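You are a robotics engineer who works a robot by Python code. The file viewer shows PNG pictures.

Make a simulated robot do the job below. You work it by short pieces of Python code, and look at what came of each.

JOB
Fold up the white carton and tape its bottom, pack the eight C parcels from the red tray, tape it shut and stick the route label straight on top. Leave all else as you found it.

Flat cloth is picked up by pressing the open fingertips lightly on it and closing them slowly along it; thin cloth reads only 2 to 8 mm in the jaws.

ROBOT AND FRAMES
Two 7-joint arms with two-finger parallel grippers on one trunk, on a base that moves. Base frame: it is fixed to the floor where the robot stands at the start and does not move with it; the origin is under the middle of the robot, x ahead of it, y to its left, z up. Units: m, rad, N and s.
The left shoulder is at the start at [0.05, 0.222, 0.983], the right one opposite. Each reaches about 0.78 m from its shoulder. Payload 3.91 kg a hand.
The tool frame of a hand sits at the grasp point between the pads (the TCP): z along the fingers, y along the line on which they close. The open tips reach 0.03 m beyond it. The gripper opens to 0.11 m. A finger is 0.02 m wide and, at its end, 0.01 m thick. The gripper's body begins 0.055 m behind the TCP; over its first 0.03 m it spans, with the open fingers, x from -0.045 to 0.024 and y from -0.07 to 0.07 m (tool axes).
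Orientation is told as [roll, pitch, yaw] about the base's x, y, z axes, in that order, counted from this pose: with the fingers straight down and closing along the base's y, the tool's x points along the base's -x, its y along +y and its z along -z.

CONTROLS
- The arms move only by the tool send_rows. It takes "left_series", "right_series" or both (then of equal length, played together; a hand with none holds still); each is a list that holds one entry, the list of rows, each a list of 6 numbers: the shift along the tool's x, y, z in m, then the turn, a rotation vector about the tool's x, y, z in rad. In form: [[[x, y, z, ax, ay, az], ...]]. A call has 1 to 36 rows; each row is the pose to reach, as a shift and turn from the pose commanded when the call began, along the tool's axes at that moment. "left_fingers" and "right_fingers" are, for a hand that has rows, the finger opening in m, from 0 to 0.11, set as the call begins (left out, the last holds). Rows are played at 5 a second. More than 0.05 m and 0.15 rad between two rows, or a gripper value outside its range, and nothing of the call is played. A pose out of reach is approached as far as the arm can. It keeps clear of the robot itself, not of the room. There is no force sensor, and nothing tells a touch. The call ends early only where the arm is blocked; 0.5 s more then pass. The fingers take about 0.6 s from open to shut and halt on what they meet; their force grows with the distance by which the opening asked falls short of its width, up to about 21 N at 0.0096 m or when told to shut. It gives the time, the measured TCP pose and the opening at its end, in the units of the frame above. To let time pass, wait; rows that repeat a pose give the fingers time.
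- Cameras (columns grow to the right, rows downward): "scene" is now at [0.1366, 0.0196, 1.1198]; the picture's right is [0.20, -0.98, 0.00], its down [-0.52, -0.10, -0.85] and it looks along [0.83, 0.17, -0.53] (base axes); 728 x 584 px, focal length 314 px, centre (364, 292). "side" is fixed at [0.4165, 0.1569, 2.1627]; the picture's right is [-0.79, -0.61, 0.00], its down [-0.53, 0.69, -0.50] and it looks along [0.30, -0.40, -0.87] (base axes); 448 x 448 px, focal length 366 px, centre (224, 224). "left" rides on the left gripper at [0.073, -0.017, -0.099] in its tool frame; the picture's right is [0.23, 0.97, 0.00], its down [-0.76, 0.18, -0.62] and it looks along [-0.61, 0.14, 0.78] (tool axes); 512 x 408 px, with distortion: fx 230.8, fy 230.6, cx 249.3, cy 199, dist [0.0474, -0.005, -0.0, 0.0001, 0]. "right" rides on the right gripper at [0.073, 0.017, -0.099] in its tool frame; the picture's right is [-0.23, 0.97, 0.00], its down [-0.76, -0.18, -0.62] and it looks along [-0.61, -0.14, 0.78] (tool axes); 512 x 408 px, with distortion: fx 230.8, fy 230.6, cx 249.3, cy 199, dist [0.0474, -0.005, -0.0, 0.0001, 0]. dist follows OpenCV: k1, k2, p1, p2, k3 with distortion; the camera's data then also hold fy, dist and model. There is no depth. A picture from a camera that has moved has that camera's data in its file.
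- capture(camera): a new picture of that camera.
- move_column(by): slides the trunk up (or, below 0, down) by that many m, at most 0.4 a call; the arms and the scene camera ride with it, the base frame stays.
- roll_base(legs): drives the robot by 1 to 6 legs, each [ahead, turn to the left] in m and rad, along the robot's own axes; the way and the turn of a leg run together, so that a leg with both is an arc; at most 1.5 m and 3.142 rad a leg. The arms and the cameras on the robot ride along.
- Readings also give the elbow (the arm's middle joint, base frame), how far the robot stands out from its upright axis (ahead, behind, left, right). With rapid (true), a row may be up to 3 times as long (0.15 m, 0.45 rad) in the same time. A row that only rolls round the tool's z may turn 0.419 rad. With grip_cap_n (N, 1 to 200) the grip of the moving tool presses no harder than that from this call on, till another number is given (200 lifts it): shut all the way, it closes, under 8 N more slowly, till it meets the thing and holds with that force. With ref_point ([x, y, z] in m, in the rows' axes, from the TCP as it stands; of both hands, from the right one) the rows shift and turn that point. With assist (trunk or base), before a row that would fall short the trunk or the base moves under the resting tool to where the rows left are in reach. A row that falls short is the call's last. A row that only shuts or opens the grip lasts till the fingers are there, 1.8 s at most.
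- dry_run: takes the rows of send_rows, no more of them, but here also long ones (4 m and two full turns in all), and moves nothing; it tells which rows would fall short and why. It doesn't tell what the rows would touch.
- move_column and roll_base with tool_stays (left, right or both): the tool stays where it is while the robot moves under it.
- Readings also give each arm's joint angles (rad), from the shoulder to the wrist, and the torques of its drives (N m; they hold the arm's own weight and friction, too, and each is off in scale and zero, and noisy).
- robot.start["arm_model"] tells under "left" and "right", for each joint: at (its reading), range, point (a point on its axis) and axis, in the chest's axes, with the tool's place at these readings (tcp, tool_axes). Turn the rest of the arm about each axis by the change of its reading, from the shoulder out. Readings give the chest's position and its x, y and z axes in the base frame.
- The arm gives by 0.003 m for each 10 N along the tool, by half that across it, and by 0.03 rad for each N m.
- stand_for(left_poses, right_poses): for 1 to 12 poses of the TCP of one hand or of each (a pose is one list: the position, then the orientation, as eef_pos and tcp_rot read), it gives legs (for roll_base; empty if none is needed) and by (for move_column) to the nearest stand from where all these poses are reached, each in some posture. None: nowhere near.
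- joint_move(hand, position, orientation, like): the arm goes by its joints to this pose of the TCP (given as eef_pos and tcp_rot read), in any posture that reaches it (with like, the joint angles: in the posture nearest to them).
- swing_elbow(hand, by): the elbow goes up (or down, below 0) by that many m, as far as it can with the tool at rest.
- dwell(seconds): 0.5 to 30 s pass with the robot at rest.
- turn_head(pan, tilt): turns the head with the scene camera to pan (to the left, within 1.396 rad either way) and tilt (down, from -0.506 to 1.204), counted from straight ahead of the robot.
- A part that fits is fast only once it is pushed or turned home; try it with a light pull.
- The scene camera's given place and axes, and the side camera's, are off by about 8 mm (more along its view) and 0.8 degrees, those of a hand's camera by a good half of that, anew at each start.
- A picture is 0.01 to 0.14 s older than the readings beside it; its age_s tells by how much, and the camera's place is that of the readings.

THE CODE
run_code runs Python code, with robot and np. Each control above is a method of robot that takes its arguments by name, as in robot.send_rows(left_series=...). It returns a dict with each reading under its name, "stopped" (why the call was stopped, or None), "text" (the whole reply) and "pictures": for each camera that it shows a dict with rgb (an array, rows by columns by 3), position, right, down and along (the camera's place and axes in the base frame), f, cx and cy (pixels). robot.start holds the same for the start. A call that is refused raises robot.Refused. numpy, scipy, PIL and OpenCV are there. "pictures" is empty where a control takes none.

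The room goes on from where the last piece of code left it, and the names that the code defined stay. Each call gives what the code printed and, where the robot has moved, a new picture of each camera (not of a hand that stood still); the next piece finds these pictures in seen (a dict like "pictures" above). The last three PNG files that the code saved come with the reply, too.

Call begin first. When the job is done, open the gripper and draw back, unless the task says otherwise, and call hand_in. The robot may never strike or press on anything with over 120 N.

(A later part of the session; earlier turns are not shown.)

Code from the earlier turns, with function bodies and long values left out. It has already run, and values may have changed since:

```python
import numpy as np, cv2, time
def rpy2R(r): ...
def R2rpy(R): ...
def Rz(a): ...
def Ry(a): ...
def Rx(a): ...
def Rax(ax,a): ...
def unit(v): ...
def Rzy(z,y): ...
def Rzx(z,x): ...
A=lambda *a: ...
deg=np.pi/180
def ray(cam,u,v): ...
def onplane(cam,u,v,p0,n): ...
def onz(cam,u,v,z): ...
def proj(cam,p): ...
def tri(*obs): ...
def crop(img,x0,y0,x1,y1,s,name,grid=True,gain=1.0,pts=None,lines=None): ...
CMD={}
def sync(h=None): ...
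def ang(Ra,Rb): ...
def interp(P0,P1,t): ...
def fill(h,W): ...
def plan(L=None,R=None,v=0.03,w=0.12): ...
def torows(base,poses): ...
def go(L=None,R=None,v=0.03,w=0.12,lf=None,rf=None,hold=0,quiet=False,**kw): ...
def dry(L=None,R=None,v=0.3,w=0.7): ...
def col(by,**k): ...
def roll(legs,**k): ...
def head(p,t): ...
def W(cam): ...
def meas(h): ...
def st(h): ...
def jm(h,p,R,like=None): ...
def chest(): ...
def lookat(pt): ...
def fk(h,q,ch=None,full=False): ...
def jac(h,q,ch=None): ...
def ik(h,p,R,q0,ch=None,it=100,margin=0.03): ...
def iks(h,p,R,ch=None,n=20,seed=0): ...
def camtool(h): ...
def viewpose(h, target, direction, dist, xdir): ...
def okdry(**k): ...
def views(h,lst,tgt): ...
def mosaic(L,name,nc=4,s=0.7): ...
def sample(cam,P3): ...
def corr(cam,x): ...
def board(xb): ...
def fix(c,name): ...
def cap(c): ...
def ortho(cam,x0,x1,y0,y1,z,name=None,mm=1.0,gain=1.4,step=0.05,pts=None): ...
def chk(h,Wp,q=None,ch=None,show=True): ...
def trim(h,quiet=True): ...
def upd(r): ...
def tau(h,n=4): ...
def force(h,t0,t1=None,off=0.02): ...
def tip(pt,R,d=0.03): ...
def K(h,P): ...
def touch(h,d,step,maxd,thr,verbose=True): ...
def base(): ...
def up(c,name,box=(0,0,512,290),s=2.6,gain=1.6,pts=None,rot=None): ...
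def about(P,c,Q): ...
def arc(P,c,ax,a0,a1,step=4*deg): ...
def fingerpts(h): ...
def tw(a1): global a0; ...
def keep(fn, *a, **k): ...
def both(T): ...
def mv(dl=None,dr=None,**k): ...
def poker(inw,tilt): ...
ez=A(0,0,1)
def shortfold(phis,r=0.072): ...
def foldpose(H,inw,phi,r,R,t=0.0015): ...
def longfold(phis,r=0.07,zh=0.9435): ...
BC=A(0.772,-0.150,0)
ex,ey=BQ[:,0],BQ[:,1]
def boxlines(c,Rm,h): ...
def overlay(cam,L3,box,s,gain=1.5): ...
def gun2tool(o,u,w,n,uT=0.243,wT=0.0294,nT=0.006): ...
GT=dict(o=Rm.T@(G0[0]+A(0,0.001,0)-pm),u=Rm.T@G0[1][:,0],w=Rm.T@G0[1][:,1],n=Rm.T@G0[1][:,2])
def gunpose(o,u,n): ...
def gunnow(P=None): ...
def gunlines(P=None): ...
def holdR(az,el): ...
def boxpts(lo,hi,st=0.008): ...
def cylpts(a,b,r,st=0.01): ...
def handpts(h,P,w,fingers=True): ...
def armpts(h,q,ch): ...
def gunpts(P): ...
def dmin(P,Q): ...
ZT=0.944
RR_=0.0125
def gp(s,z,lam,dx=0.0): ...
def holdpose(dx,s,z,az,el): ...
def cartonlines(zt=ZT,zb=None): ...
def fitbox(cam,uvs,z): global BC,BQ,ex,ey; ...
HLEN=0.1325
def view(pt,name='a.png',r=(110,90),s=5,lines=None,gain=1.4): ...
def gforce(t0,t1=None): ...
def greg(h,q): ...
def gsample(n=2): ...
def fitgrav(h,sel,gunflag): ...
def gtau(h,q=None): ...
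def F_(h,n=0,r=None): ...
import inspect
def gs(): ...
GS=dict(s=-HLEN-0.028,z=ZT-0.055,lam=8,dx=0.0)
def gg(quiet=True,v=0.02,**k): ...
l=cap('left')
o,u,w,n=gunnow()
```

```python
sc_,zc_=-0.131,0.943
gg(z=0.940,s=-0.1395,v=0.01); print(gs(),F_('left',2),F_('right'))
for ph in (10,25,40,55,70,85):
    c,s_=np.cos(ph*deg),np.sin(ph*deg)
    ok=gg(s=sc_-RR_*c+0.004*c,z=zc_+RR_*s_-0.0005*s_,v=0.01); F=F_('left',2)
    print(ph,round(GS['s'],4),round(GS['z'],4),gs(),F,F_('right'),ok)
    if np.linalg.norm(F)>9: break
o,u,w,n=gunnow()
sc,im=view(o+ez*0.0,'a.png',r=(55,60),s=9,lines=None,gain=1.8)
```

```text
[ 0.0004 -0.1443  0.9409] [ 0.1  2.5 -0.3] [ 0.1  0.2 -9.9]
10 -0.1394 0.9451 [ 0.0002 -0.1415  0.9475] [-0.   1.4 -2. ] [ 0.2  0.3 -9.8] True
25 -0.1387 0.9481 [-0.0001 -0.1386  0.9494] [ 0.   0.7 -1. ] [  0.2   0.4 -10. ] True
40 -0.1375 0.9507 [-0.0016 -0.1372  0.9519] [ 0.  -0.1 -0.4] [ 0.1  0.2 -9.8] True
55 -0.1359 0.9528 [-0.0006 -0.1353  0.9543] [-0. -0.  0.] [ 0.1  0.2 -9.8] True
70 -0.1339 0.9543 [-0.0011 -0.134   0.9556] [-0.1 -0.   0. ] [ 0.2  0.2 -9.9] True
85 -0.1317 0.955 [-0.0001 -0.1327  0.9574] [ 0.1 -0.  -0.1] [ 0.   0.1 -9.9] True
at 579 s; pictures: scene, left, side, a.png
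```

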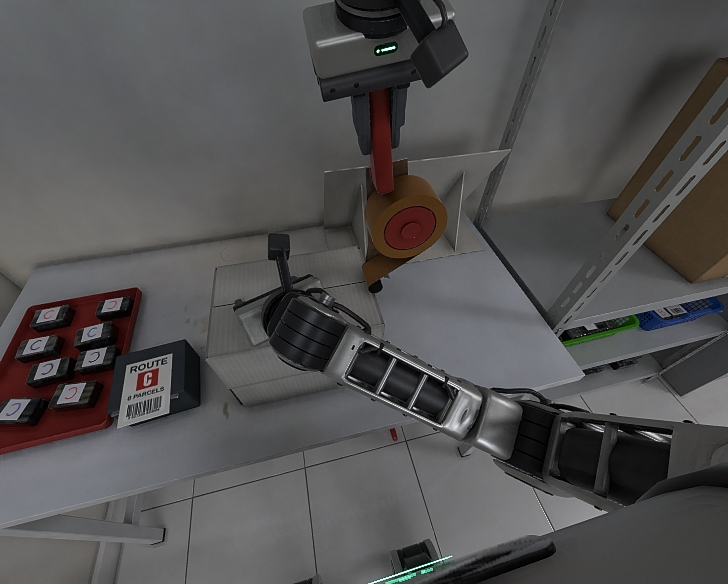

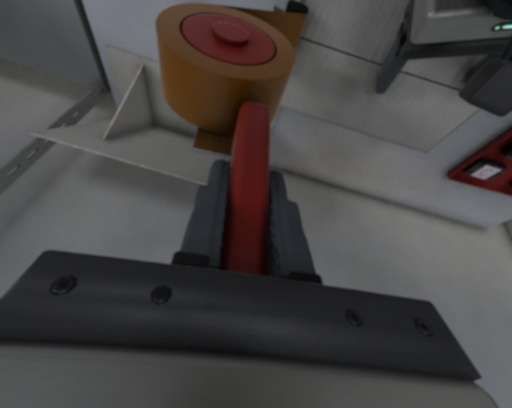

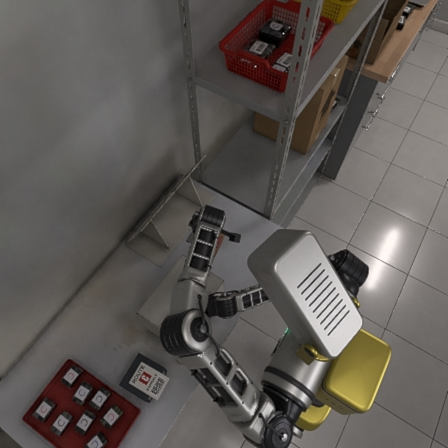

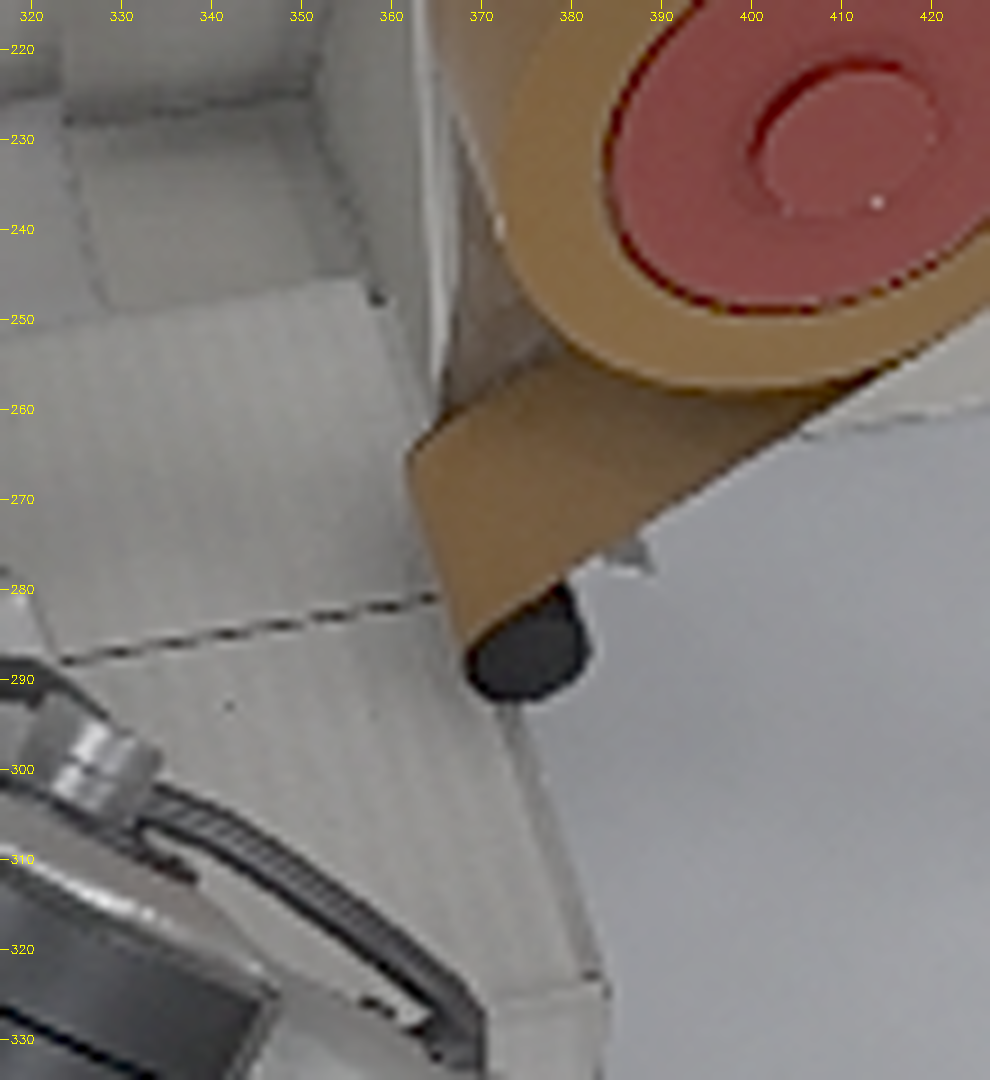

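```python
gg(s=-0.130,v=0.01)
for z in np.arange(0.954,0.946,-0.001):
    gg(z=z,v=0.01); F=F_('left',2); print(round(z,4),gs(),F,F_('right'))
    if F[2]<-5.5: break
for s in np.arange(-0.122,-0.084,0.009):
    gg(s=s,v=0.01); F=F_('left',2); print(round(s,4),gs(),F,F_('right'))
    if np.linalg.norm(F)>14: break
o,u,w,n=gunnow()
sc,im=view(o+ez*0.0,'a.png',r=(55,60),s=9,lines=None,gain=1.8)
```

```text
0.954 [-0.0008 -0.1343  0.9567] [-0.   2.  -2.7] [ 0.4  0.2 -9.9]
0.953 [-0.0012 -0.1362  0.9561] [ 0.   2.4 -1.9] [ 0.3  0.3 -9.9]
0.952 [-0.0006 -0.1366  0.956 ] [ 0.1  2.6 -3.8] [ 0.   0.1 -9.7]
0.951 [-0.0007 -0.1369  0.9558] [ 0.   2.5 -5.6] [ 0.1  0.1 -9.7]
-0.122 [-0.0007 -0.1343  0.9559] [-0.1  4.9 -5.9] [-0.3  0.2 -9.4]
-0.113 [-0.0005 -0.1254  0.9545] [-0.3  5.2 -5.9] [ 0.2  0.3 -9.6]
-0.104 [-0.0003 -0.1159  0.9552] [ 0.   4.7 -4.3] [ 0.4  0.3 -9.7]
-0.095 [-0.0002 -0.1088  0.9558] [-0.2  5.1 -5.7] [ 0.4  0.3 -9.6]
-0.086 [ 0.0002 -0.0988  0.9545] [ 0.   5.1 -5.4] [-0.   0.2 -9.6]
at 593 s; pictures: scene, left, side, a.png
```

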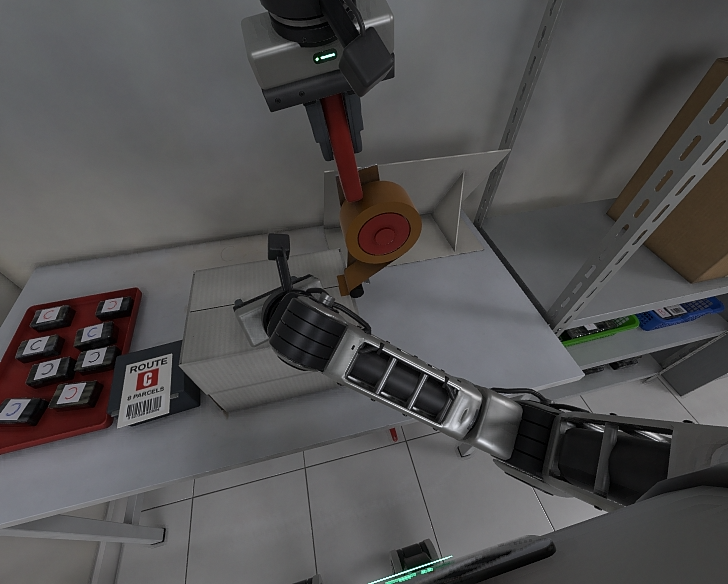

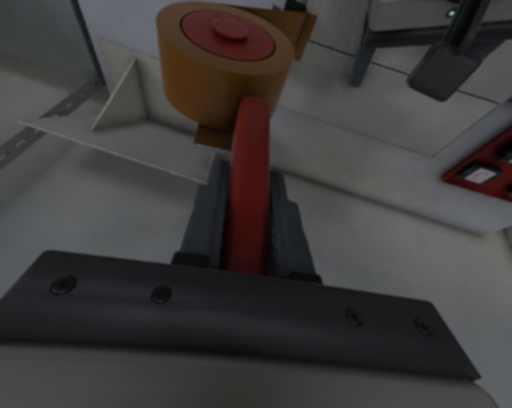

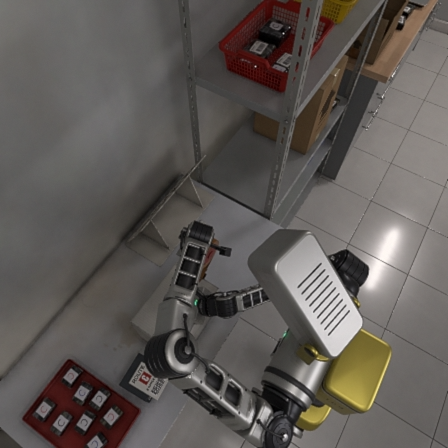

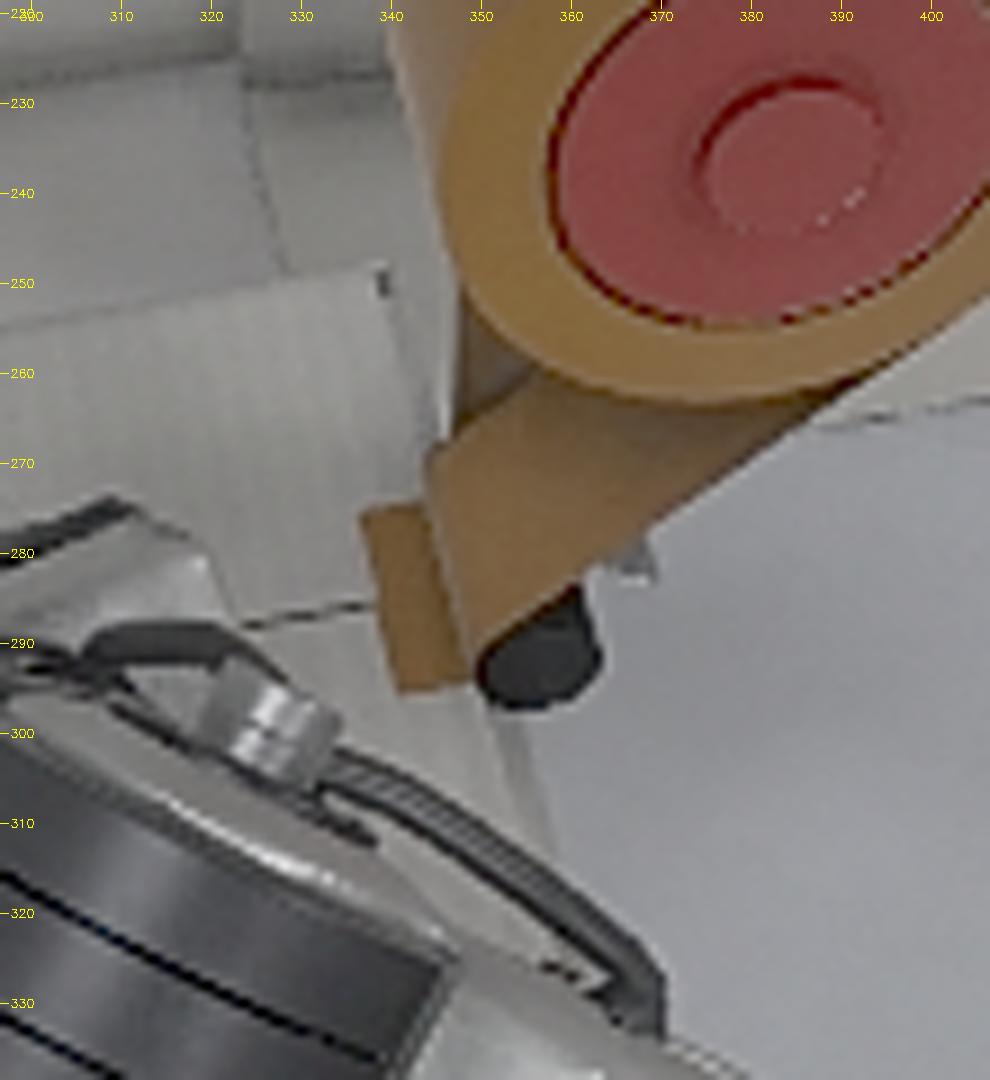

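```python
gg(s=-0.097,z=0.955,v=0.01); print(gs(),F_('left',2))
gg(s=-0.100,z=0.959,v=0.01); print(gs(),F_('left',2),F_('right'))
o,u,w,n=gunnow()
sc,im=view(o+ez*0.04,'a.png',r=(55,60),s=9,lines=gunlines(),gain=1.8)
sc,im=view(BC+ez*0.93+ey*0.035,'b.png',r=(115,95),s=5,lines=None,gain=1.5)
print(st('left'),st('right'))
```

```text
[-0.0006 -0.0994  0.956 ] [ 0.   1.4 -0.8]
[-0.0036 -0.1006  0.9595] [ 0.1 -0.  -0.2] [ 0.2  0.3 -9.9]
L p=[ 0.759  -0.2462  1.2057] z=[ 0.31 -0.14 -0.94] y=[ 0.02  0.99 -0.14] w=0.0219 err=[-3.4 -1.4  0.5] 0.005 q=[ 2.28  0.   -1.96  1.42  2.08 -1.15  1.28] el=[0.58 0.04 1.42] R p=[ 0.7535 -0.1135  0.9671] z=[ 0.79  0.27 -0.56] y=[ 0.32 -0.95  0.  ] w=0.0800 err=[0.3 1.  5.7] 0.022 q=[ 0.36  0.08 -0.93  1.92 -0.25 -1.27 -2.46] el=[ 0.47 -0.39  0.96]
at 597 s; pictures: scene, left, side, a.png, b.png
```

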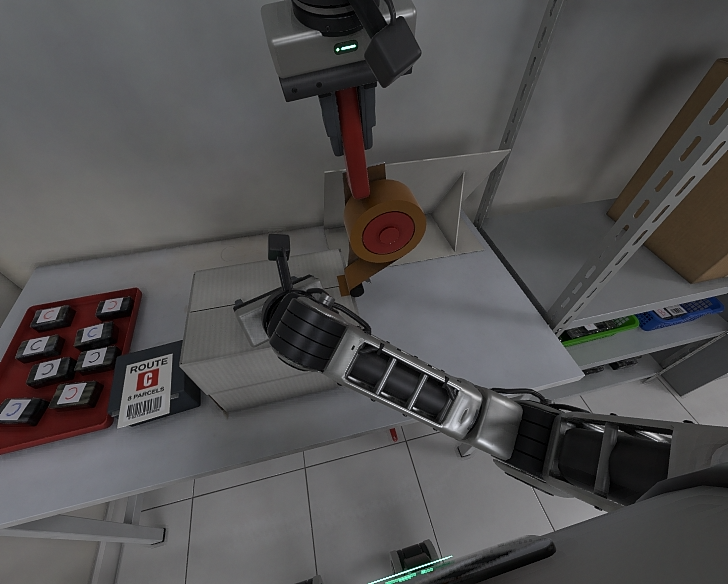

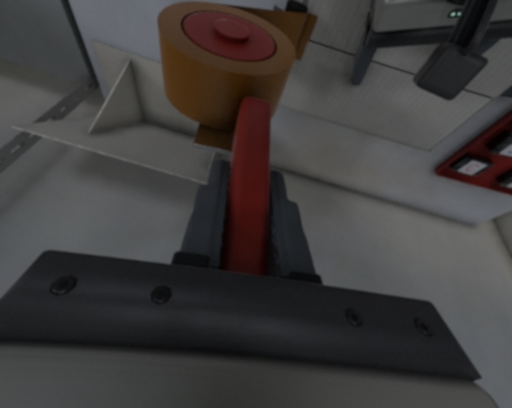

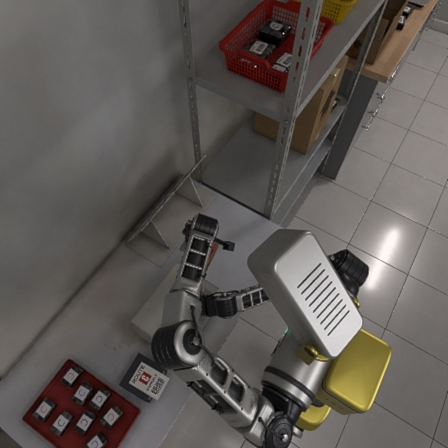

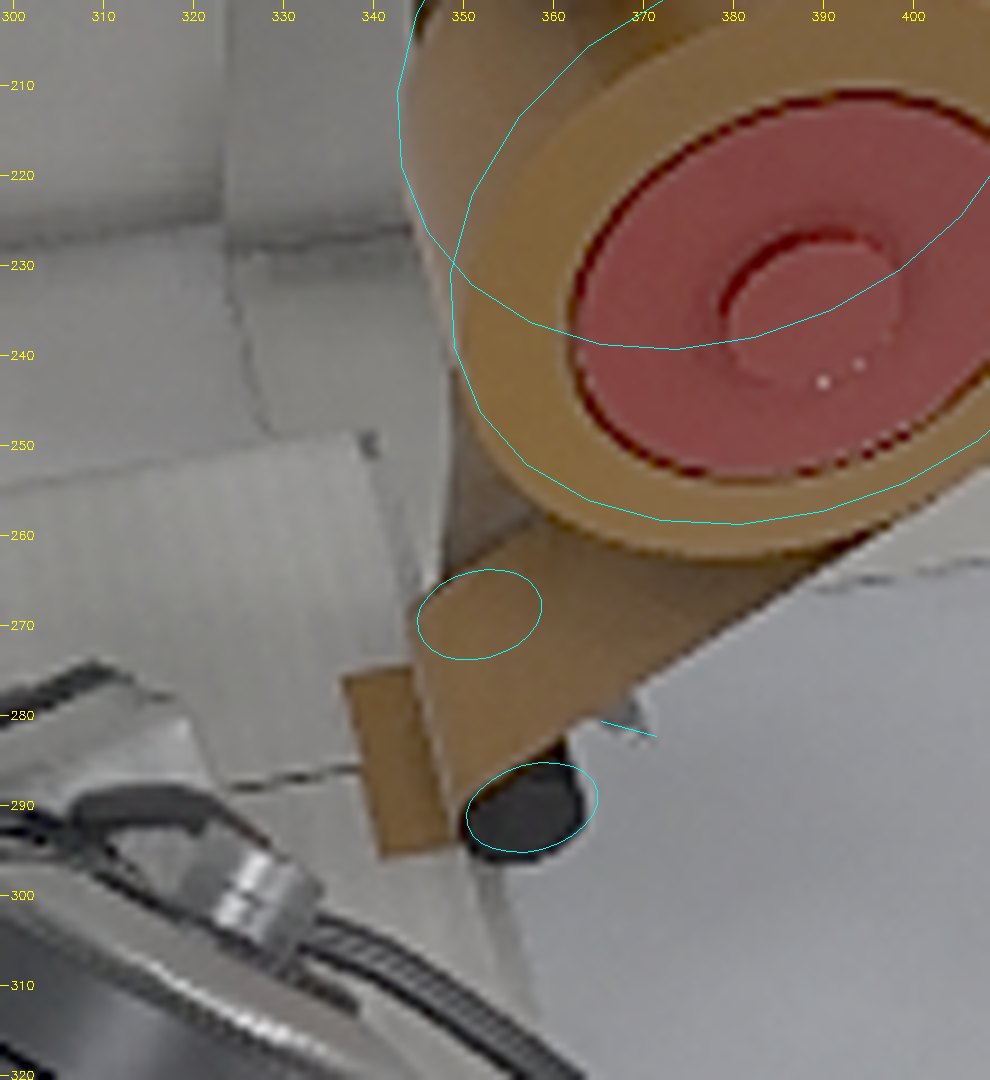

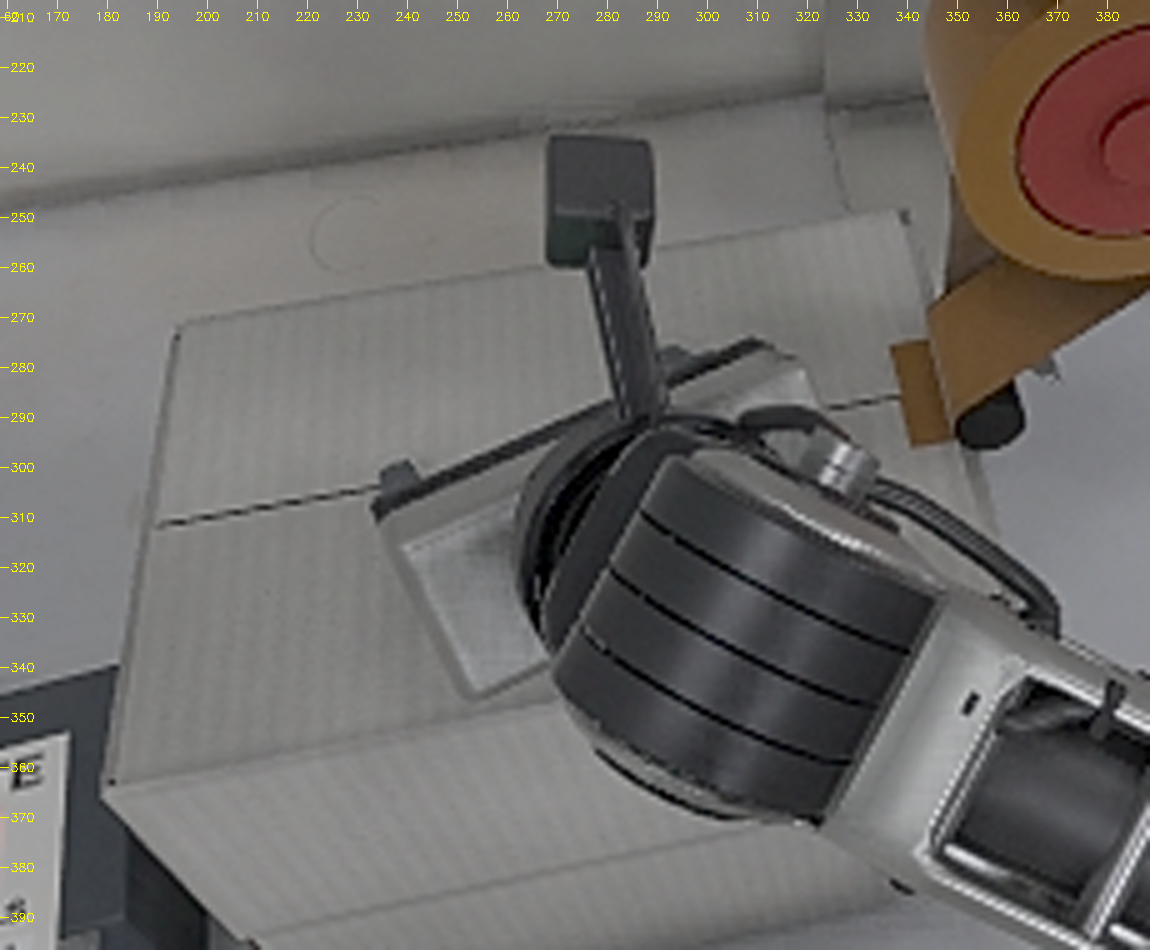

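```python
FL=onz(sc,194,271.5,0.943); FR=onz(sc,340.5,248,0.943); NL=onz(sc,179,366,0.943)
print(FL,FR,NL)
sL=onz(sc,190,311.5,0.945); sR=onz(sc,338,286,0.945); print(sL,sR,np.degrees(np.arctan2(-(sL-sR)[0],(sL-sR)[1])))
BC_old=BC.copy(); print(((FR+NL)/2-BC)@np.column_stack([ex,ey]), (sL-BC)@ex,(sR-BC)@ex)
```

```text
[0.8636 0.0172 0.943 ] [ 0.8631 -0.2444  0.943 ] [0.6783 0.0206 0.943 ]
[0.7717 0.0143 0.945 ] [ 0.7689 -0.2213  0.945 ] -0.6759196620058798
[-0.0003  0.0366] -0.0021774564025844024 0.0004979601564130481
at 597 s; pictures: none, as the robot has not moved
```

```python
BC=A(0.7706,-0.1119,0); BQ=Rz(-0.6*deg); ex,ey=BQ[:,0],BQ[:,1]
print(gs())
GS.update(s=-0.137,z=0.959,dx=0.0)
H1=holdpose(0,0.03,ZT-0.008,20,35); H2=holdpose(-0.064,0,ZT-0.008,0,35)
print(CMD['right'][0],H1[0],H2[0])
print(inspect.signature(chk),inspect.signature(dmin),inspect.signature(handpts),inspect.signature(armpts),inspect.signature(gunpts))
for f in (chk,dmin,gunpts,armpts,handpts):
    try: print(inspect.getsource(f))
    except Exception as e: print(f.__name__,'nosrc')
```

```text
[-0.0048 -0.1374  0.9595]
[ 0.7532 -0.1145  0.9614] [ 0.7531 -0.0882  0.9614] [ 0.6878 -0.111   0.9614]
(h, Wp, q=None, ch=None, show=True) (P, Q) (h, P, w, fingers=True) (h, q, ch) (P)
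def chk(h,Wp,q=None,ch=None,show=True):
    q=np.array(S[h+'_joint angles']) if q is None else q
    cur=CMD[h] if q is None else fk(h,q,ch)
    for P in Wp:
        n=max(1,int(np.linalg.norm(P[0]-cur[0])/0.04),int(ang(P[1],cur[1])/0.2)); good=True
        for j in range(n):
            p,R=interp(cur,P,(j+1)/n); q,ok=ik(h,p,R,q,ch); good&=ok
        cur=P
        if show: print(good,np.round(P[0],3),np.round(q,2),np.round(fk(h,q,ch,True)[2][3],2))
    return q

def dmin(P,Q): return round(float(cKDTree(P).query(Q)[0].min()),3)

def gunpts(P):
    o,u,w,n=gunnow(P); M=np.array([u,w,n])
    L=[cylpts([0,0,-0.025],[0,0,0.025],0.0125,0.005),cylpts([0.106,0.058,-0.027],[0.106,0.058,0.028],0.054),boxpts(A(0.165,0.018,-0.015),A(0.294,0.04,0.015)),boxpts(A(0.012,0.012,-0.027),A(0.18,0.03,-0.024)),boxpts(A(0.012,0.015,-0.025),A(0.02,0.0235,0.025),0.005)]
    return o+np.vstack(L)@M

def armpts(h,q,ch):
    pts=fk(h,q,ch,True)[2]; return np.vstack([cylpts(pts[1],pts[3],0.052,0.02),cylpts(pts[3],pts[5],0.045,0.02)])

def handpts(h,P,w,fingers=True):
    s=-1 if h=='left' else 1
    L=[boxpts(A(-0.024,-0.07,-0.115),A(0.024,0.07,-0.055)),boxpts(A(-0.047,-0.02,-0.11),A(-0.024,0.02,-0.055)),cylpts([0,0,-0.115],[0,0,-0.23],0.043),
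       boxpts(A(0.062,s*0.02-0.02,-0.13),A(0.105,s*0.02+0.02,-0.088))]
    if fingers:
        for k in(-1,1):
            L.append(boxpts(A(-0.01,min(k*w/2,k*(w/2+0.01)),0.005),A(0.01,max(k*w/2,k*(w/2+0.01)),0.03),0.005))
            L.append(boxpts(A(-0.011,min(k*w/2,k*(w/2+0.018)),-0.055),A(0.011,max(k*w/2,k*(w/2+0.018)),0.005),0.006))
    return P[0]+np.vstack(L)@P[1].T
at 597 s; pictures: none, as the robot has not moved
```

```python
H1=holdpose(0,0.04,ZT-0.008,20,35)
qr=chk('right',[H1]); 
qr2=chk('right',[(H1[0]+ez*0.03,H1[1]),(H2[0]+ez*0.03,H2[1]),H2],q=qr)
for s,lam in ((-0.12,8),(-0.10,8),(-0.085,8),(-0.07,8)):
    P=gp(s,0.957,lam); G=np.vstack([gunpts(P),handpts('left',P,0.022)])
    print(s,lam,dmin(G,np.vstack([handpts('right',H1,0.08),armpts('right',qr,None)])),dmin(G,np.vstack([handpts('right',H2,0.08),armpts('right',qr2,None)])))
path=[(-0.07,0.957,8),(-0.04,0.957,20),(0,0.957,30),(0.05,0.957,40),(0.10,0.957,45),(0.145,0.945,45),(0.145,0.885,45),(0.145,0.885,25)]
q=None
for s,z,lam in path:
    P=gp(s,z,lam); q=chk('left',[P],q=q); G=np.vstack([gunpts(P),handpts('left',P,0.022),armpts('left',q,None)])
    print('   ',dmin(G,np.vstack([handpts('right',H2,0.08),armpts('right',qr2,None)])))
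```

```text
True [ 0.753 -0.078  0.961] [ 0.38 -0.01 -0.97  1.8  -0.28 -1.27 -2.45] [ 0.47 -0.36  0.96]
True [ 0.753 -0.078  0.991] [ 0.42 -0.04 -0.95  1.85 -0.25 -1.36 -2.48] [ 0.48 -0.36  0.97]
True [ 0.688 -0.111  0.991] [ 0.25 -0.1  -1.07  1.98 -0.66 -1.65 -2.27] [ 0.44 -0.34  0.95]
True [ 0.688 -0.111  0.961] [ 0.22 -0.06 -1.09  1.93 -0.67 -1.57 -2.2 ] [ 0.43 -0.35  0.95]
-0.12 8 0.062 0.064
-0.1 8 0.045 0.047
-0.085 8 0.034 0.036
-0.07 8 0.027 0.029
True [ 0.764 -0.178  1.203] [ 2.31  0.21 -2.    1.61  2.05 -1.12  1.26] [0.58 0.1  1.43]
    0.029
True [ 0.765 -0.097  1.197] [ 2.3   0.58 -2.04  1.84  2.   -0.96  1.17] [0.55 0.21 1.4 ]
    0.028
True [ 0.766 -0.016  1.184] [ 2.24  0.93 -2.05  1.92  2.04 -0.91  0.94] [0.51 0.29 1.35]
    0.039
True [0.767 0.072 1.164] [ 2.14  1.22 -2.03  1.86  2.2  -0.95  0.57] [0.46 0.33 1.29]
    0.028
True [0.768 0.139 1.152] [ 2.07  1.35 -2.02  1.72  2.34 -1.05  0.3 ] [0.43 0.35 1.27]
    0.047
True [0.768 0.184 1.14 ] [ 2.04  1.39 -2.02  1.6   2.38 -1.14  0.16] [0.42 0.35 1.26]
    0.087
True [0.768 0.184 1.08 ] [ 1.92  1.38 -2.08  1.6   2.43 -1.01  0.02] [0.43 0.35 1.25]
    0.084
True [0.767 0.109 1.119] [ 2.15  1.22 -2.1   1.87  1.94 -1.02  0.61] [0.46 0.33 1.29]
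    0.054
at 597 s; pictures: none, as the robot has not moved
```

```python
go(R=H1,v=0.01,quiet=True); print(st('right'),F_('right',2))
gg(z=0.961,v=0.01); gg(s=-0.118,v=0.01); print(gs(),F_('left',2))
for z in np.arange(0.959,0.946,-0.0015):
    gg(z=z,v=0.01); F=F_('left',2); print(round(z,4),gs(),F,F_('right'))
    if F[2]<-5: break
for s in (-0.11,-0.10,-0.09):
    gg(s=s,v=0.01); F=F_('left',2); print(round(s,4),gs(),F,F_('right'))
    if F[1]>3.5: break
o,u,w,n=gunnow()
sc,im=view(o+ez*0.0,'a.png',r=(55,60),s=9,lines=cartonlines(0.943),gain=1.8)
```

```text
R p=[ 0.7512 -0.0767  0.9686] z=[ 0.78  0.28 -0.56] y=[ 0.34 -0.94 -0.  ] w=0.0800 err=[-2.1  1.5  7.2] 0.021 q=[ 0.39 -0.01 -0.98  1.82 -0.29 -1.27 -2.44] el=[ 0.48 -0.37  0.96] [ 0.6  0.7 -9.6]
[-0.0013 -0.1181  0.9643] [ 0.   0.  -0.1]
0.959 [-0.0028 -0.1206  0.9605] [-0.1 -0.  -1.1] [-0.3  0.3 -9.2]
0.9575 [-0.0019 -0.1203  0.9602] [-0.   0.3 -3.1] [-0.3  0.4 -9.2]
0.956 [-0.0009 -0.1194  0.9602] [-0.2  0.1 -6.9] [-0.   0.4 -9.3]
-0.11 [-0.0009 -0.1125  0.9612] [ 0.4  0.8 -7.5] [ 0.1  0.5 -9.1]
-0.1 [-0.0022 -0.1026  0.9601] [ 0.2  0.8 -7.1] [ 0.2  0.4 -9.1]
-0.09 [-0.0012 -0.0935  0.961 ] [ 0.1  0.7 -7.2] [-0.   0.4 -9. ]
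at 610 s; pictures: scene, right, left, side, a.png
```

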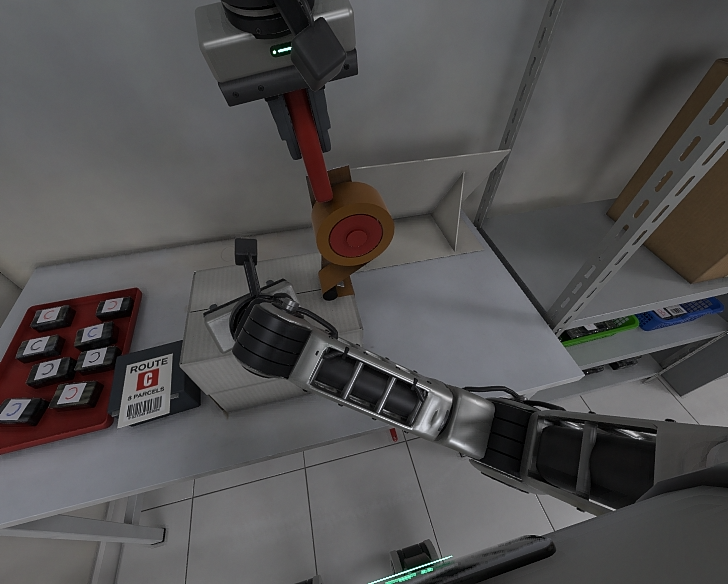

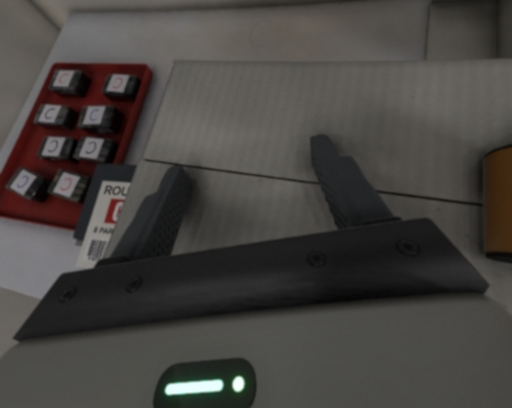

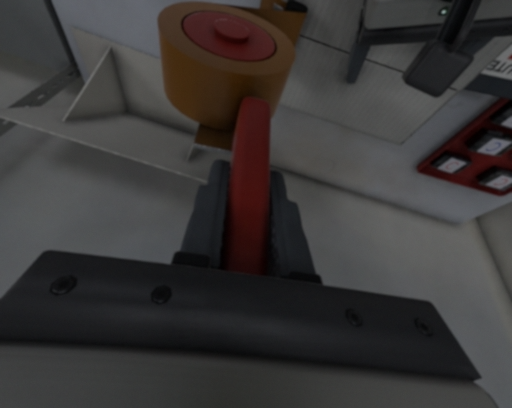

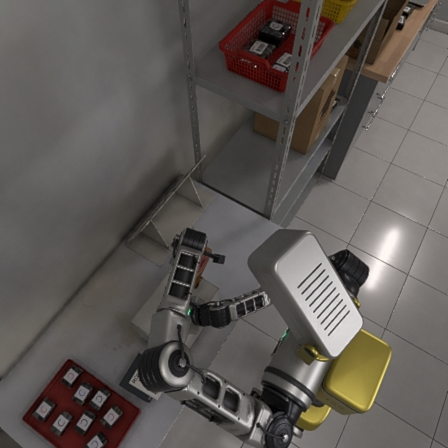

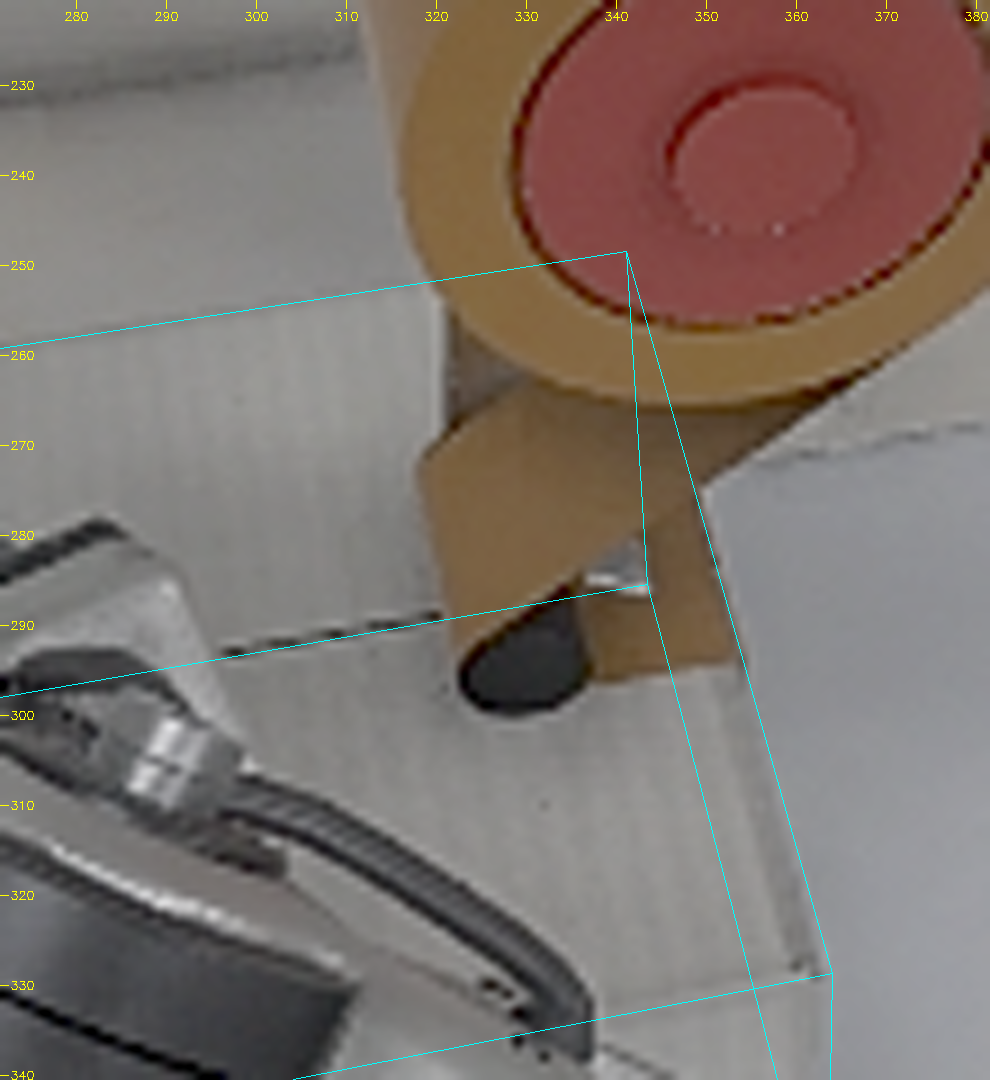

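```python
gg(s=-0.082,v=0.01)
H2=holdpose(-0.066,0,ZT-0.008,0,35)
go(R=[(H1[0]+ez*0.025,H1[1]),(H2[0]+ez*0.025,H2[1]),(H2[0]+ez*0.012,H2[1])],v=0.02,quiet=True)
print(F_('left',2),F_('right'))
for dz in (0.008,0.004,0.0,-0.002):
    go(R=(H2[0]+ez*dz,H2[1]),v=0.01,quiet=True); F=F_('right',2); print(dz,F,F_('left'))
    if F[2]<-11: break
sc,im=view(BC+ez*0.93,'b.png',r=(115,95),s=5,lines=cartonlines(0.943),gain=1.5)
print(st('right'))
```

```text
[ 0.3  0.8 -8.1] [-0.   0.1  0.2]
0.008 [-0.5 -0.   0.6] [ 0.2  0.7 -7.9]
0.004 [-0.1  0.3 -3. ] [ 0.3  0.7 -8.3]
0.0 [-0.3  0.6 -9.9] [ 0.3  0.8 -7.3]
-0.002 [ -0.2   0.8 -13.5] [ 0.2  0.8 -7.6]
R p=[ 0.6834 -0.1106  0.9683] z=[ 0.83 -0.01 -0.55] y=[-0.01 -1.   -0.  ] w=0.0800 err=[-2.4  0.4  8.9] 0.027 q=[ 0.29 -0.03 -1.16  1.94 -0.64 -1.63 -2.13] el=[ 0.44 -0.36  0.95]
at 620 s; pictures: scene, right, left, side, b.png
```

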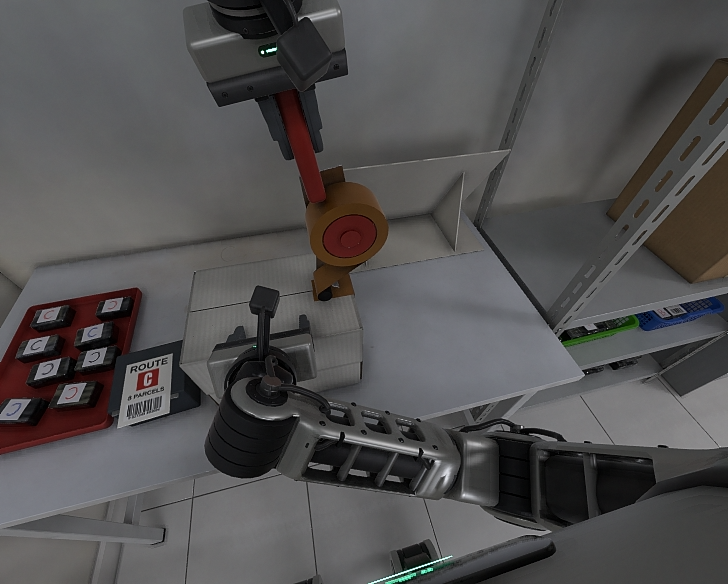

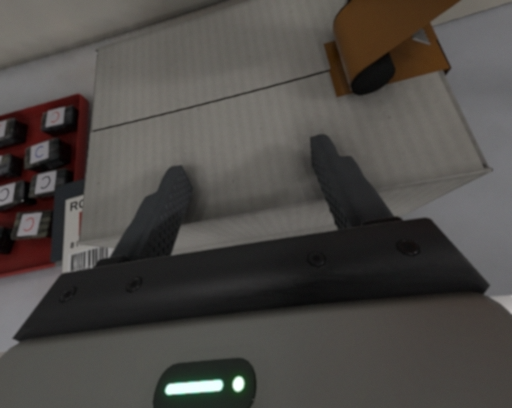

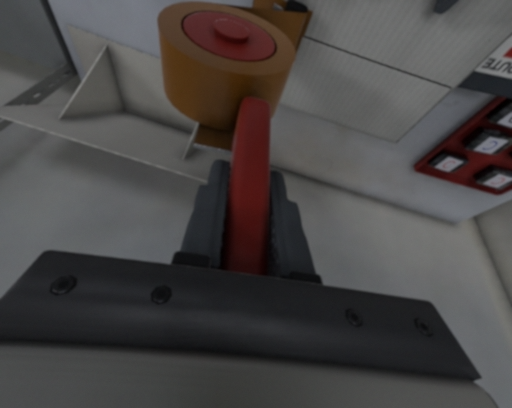

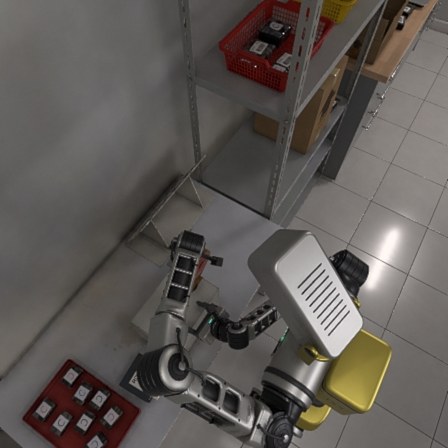

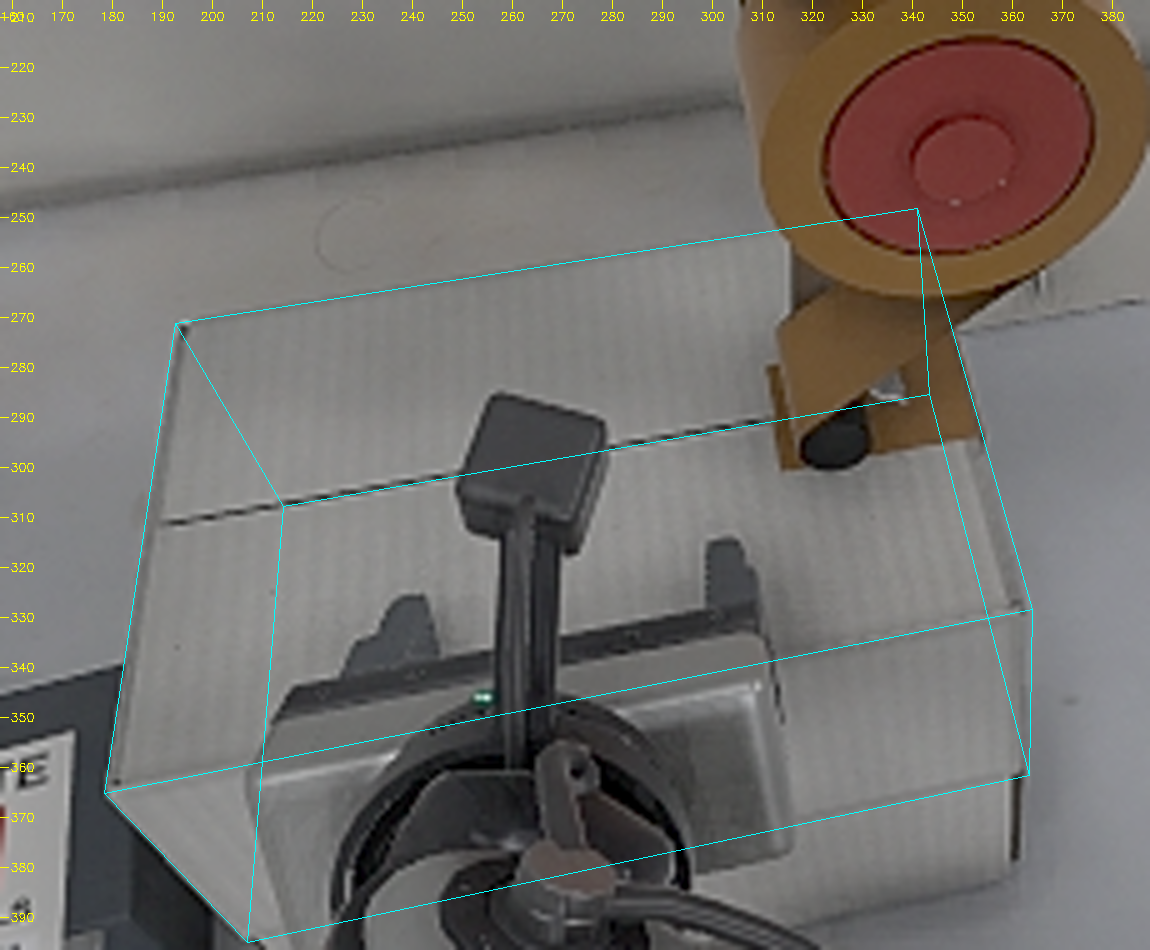

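```python
def rolltop(s0,s1,lamf,step=0.011,tgt=6.5,zmin=0.935):
    for s in np.linspace(s0,s1,int(round(abs(s1-s0)/step))+1)[1:]:
        lam=lamf(s); ok=gg(s=s,lam=lam,v=0.01); F=F_('left',1)
        print(round(s,4),round(lam),round(GS['z'],4),gs(),F,F_('right'),ok)
        c=0.0004+0.002*np.sin(lam*deg)**2
        GS['z']=max(zmin,GS['z']+np.clip(0.7*c*(-F[2]-tgt),-0.002,0.002))
        if not ok or abs(F[1])>4 or F[2]<-14: print('stop'); return False
    return True
lamf=lambda s: float(np.interp(s,[-0.082,-0.04,0,0.05,0.10],[8,20,30,40,45]))
rolltop(-0.082,0.02,lamf)
sc,im=view(BC+ez*0.93,'b.png',r=(115,95),s=5,lines=None,gain=1.5)
```

```text
-0.0707 11 0.956 [-0.0006 -0.0747  0.9606] [ 0.1  1.1 -9.1] [  0.1   0.8 -13.3] True
-0.0593 14 0.9569 [-0.0025 -0.0625  0.9604] [-0.1  0.6 -4.9] [ -0.3   0.7 -13.1] True
-0.048 18 0.9563 [-0.0014 -0.05    0.9616] [-0.1 -0.1 -7.5] [ -0.2   0.8 -13.1] True
-0.0367 21 0.9567 [-0.002  -0.0402  0.96  ] [ 0.1  0.4 -7.4] [  0.    0.8 -13.2] True
-0.0253 24 0.9571 [-0.0007 -0.0293  0.96  ] [ 0.2  0.8 -5.7] [  0.    1.  -13.2] True
-0.014 26 0.9567 [-0.0019 -0.0163  0.961 ] [ 0.1  0.5 -5.2] [  0.3   0.7 -13.4] True
-0.0027 29 0.956 [-0.0009 -0.0077  0.9606] [-0.2  0.6 -5.6] [  0.    0.7 -13.3] True
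0.0087 32 0.9554 [0.     0.0049 0.9611] [ 0.1  1.1 -4.9] [  0.    0.7 -13.3] True
0.02 34 0.9543 [-0.0008  0.0143  0.96  ] [ 0.3  0.7 -7.1] [  0.3   0.8 -13.6] True
at 633 s; pictures: scene, left, side, b.png
```

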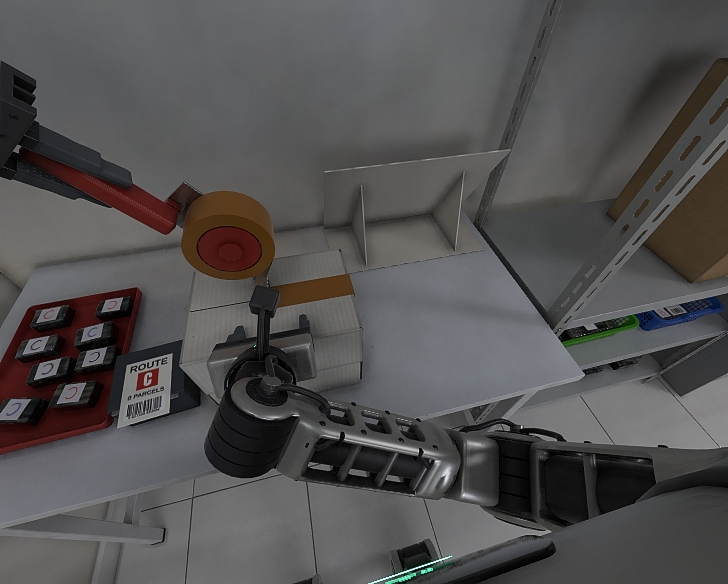

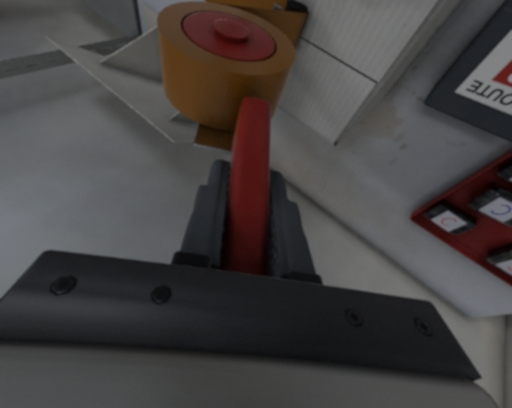

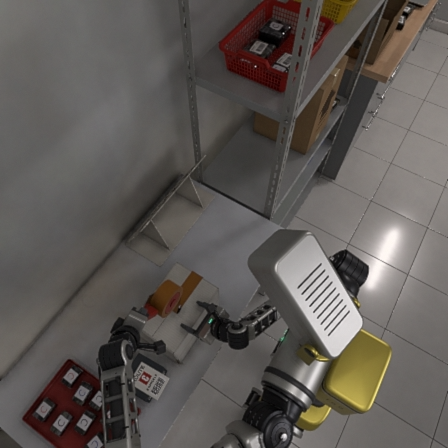

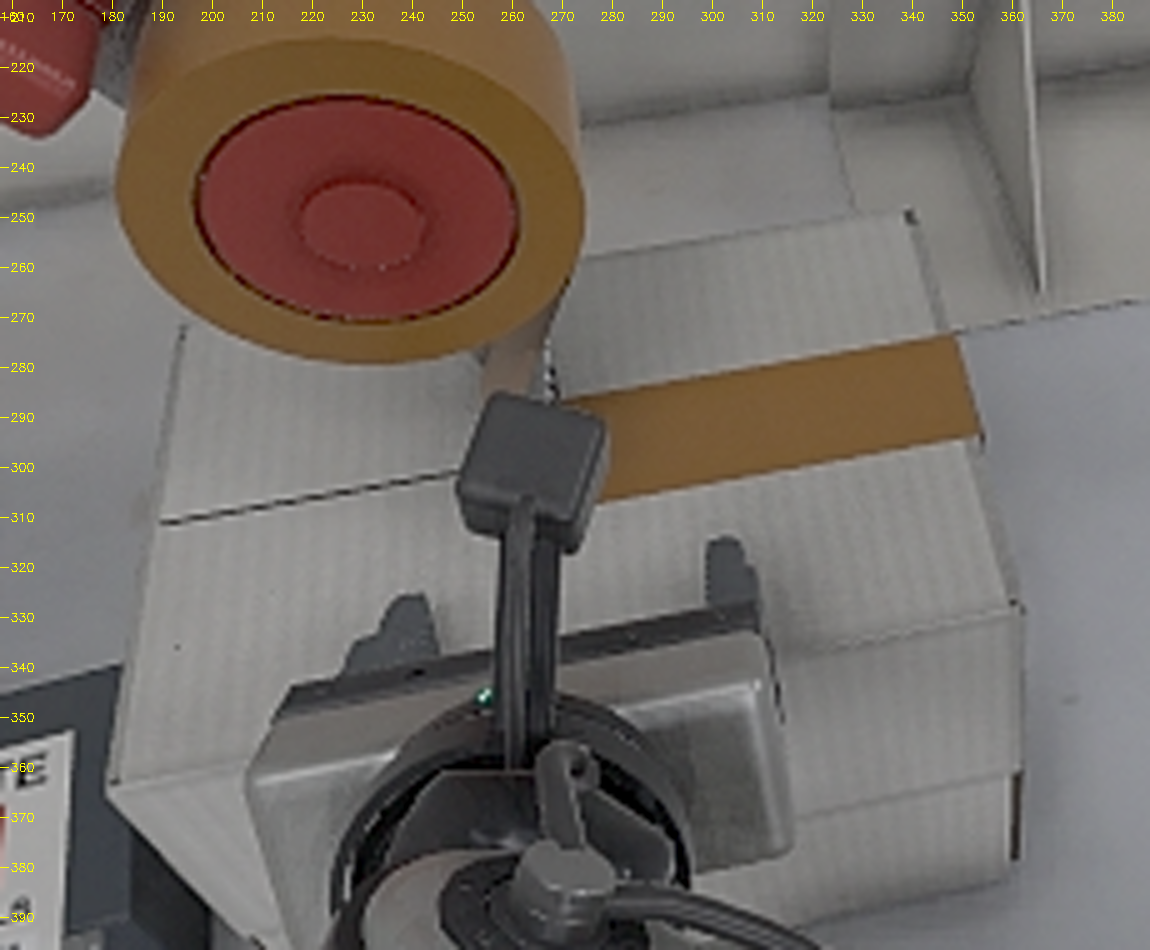

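```python
q=None
for s,z,lam in [(0.06,0.957,43),(0.12,0.957,55),(0.145,0.945,55),(0.145,0.88,55),(0.145,0.88,20)]:
    P=gp(s,z,lam); q=chk('left',[P],q=q); G=np.vstack([gunpts(P),handpts('left',P,0.022),armpts('left',q,None)])
    print('   ',dmin(G,np.vstack([handpts('right',H2,0.08),armpts('right',qr2,None)])),G[:,2].min().round(3),G[:,1].max().round(3))
lamf=lambda s: float(np.interp(s,[0.02,0.06,0.12],[34,43,55]))
rolltop(0.02,0.12,lamf,tgt=6)
sc,im=view(BC+ez*0.93+ey*0.1,'b.png',r=(115,95),s=5,lines=None,gain=1.5)
```

```text
True [0.767 0.092 1.157] [ 2.1   1.27 -2.02  1.81  2.27 -0.96  0.46] [0.45 0.34 1.28]
    0.03 0.945 0.379
True [0.768 0.191 1.122] [ 1.92  1.39 -2.01  1.51  2.61 -1.12 -0.02] [0.42 0.35 1.25]
    0.065 0.945 0.397
True [0.769 0.216 1.11 ] [ 1.89  1.39 -2.02  1.42  2.65 -1.17 -0.11] [0.42 0.35 1.25]
    0.088 0.933 0.422
True [0.769 0.216 1.045] [ 1.74  1.35 -2.07  1.38  2.76 -1.08 -0.3 ] [0.44 0.35 1.24]
    0.1 0.868 0.422
True [0.767 0.088 1.12 ] [ 2.19  1.13 -2.14  1.91  1.87 -1.02  0.73] [0.48 0.32 1.31]
    0.045 0.868 0.357
0.0311 36 0.9548 [-0.0011  0.0248  0.9605] [ 0.2  0.7 -6.6] [  0.3   0.6 -13.5] True
0.0422 39 0.9552 [-0.0008  0.0371  0.9591] [ 0.3  0.1 -5.2] [  0.    0.8 -13.3] True
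0.0533 42 0.9546 [-0.0017  0.0494  0.9605] [ 0.3 -0.6 -6.4] [  0.    0.9 -13.5] True
0.0644 44 0.9549 [-0.0004  0.0606  0.9591] [ 0.3 -0.6 -5.5] [ -0.    0.8 -13.5] True
0.0756 46 0.9545 [-0.002   0.0703  0.9602] [ 0.   1.1 -4.6] [  0.3   0.7 -13.6] True
0.0867 48 0.953 [-0.0004  0.0825  0.9597] [ 0.1  0.2 -5.7] [ -0.2   0.6 -13.3] True
0.0978 51 0.9527 [-0.0015  0.0946  0.959 ] [ 0.3 -0.7 -5.9] [  0.2   1.  -13.6] True
0.1089 53 0.9526 [-0.0017  0.1038  0.9593] [ 0.4 -0.4 -4.9] [  0.6   0.9 -13.8] True
0.12 55 0.9513 [-0.0022  0.1158  0.9598] [ 0.6 -0.6 -6.7] [ -0.    0.8 -13. ] True
at 645 s; pictures: scene, left, side, b.png
```

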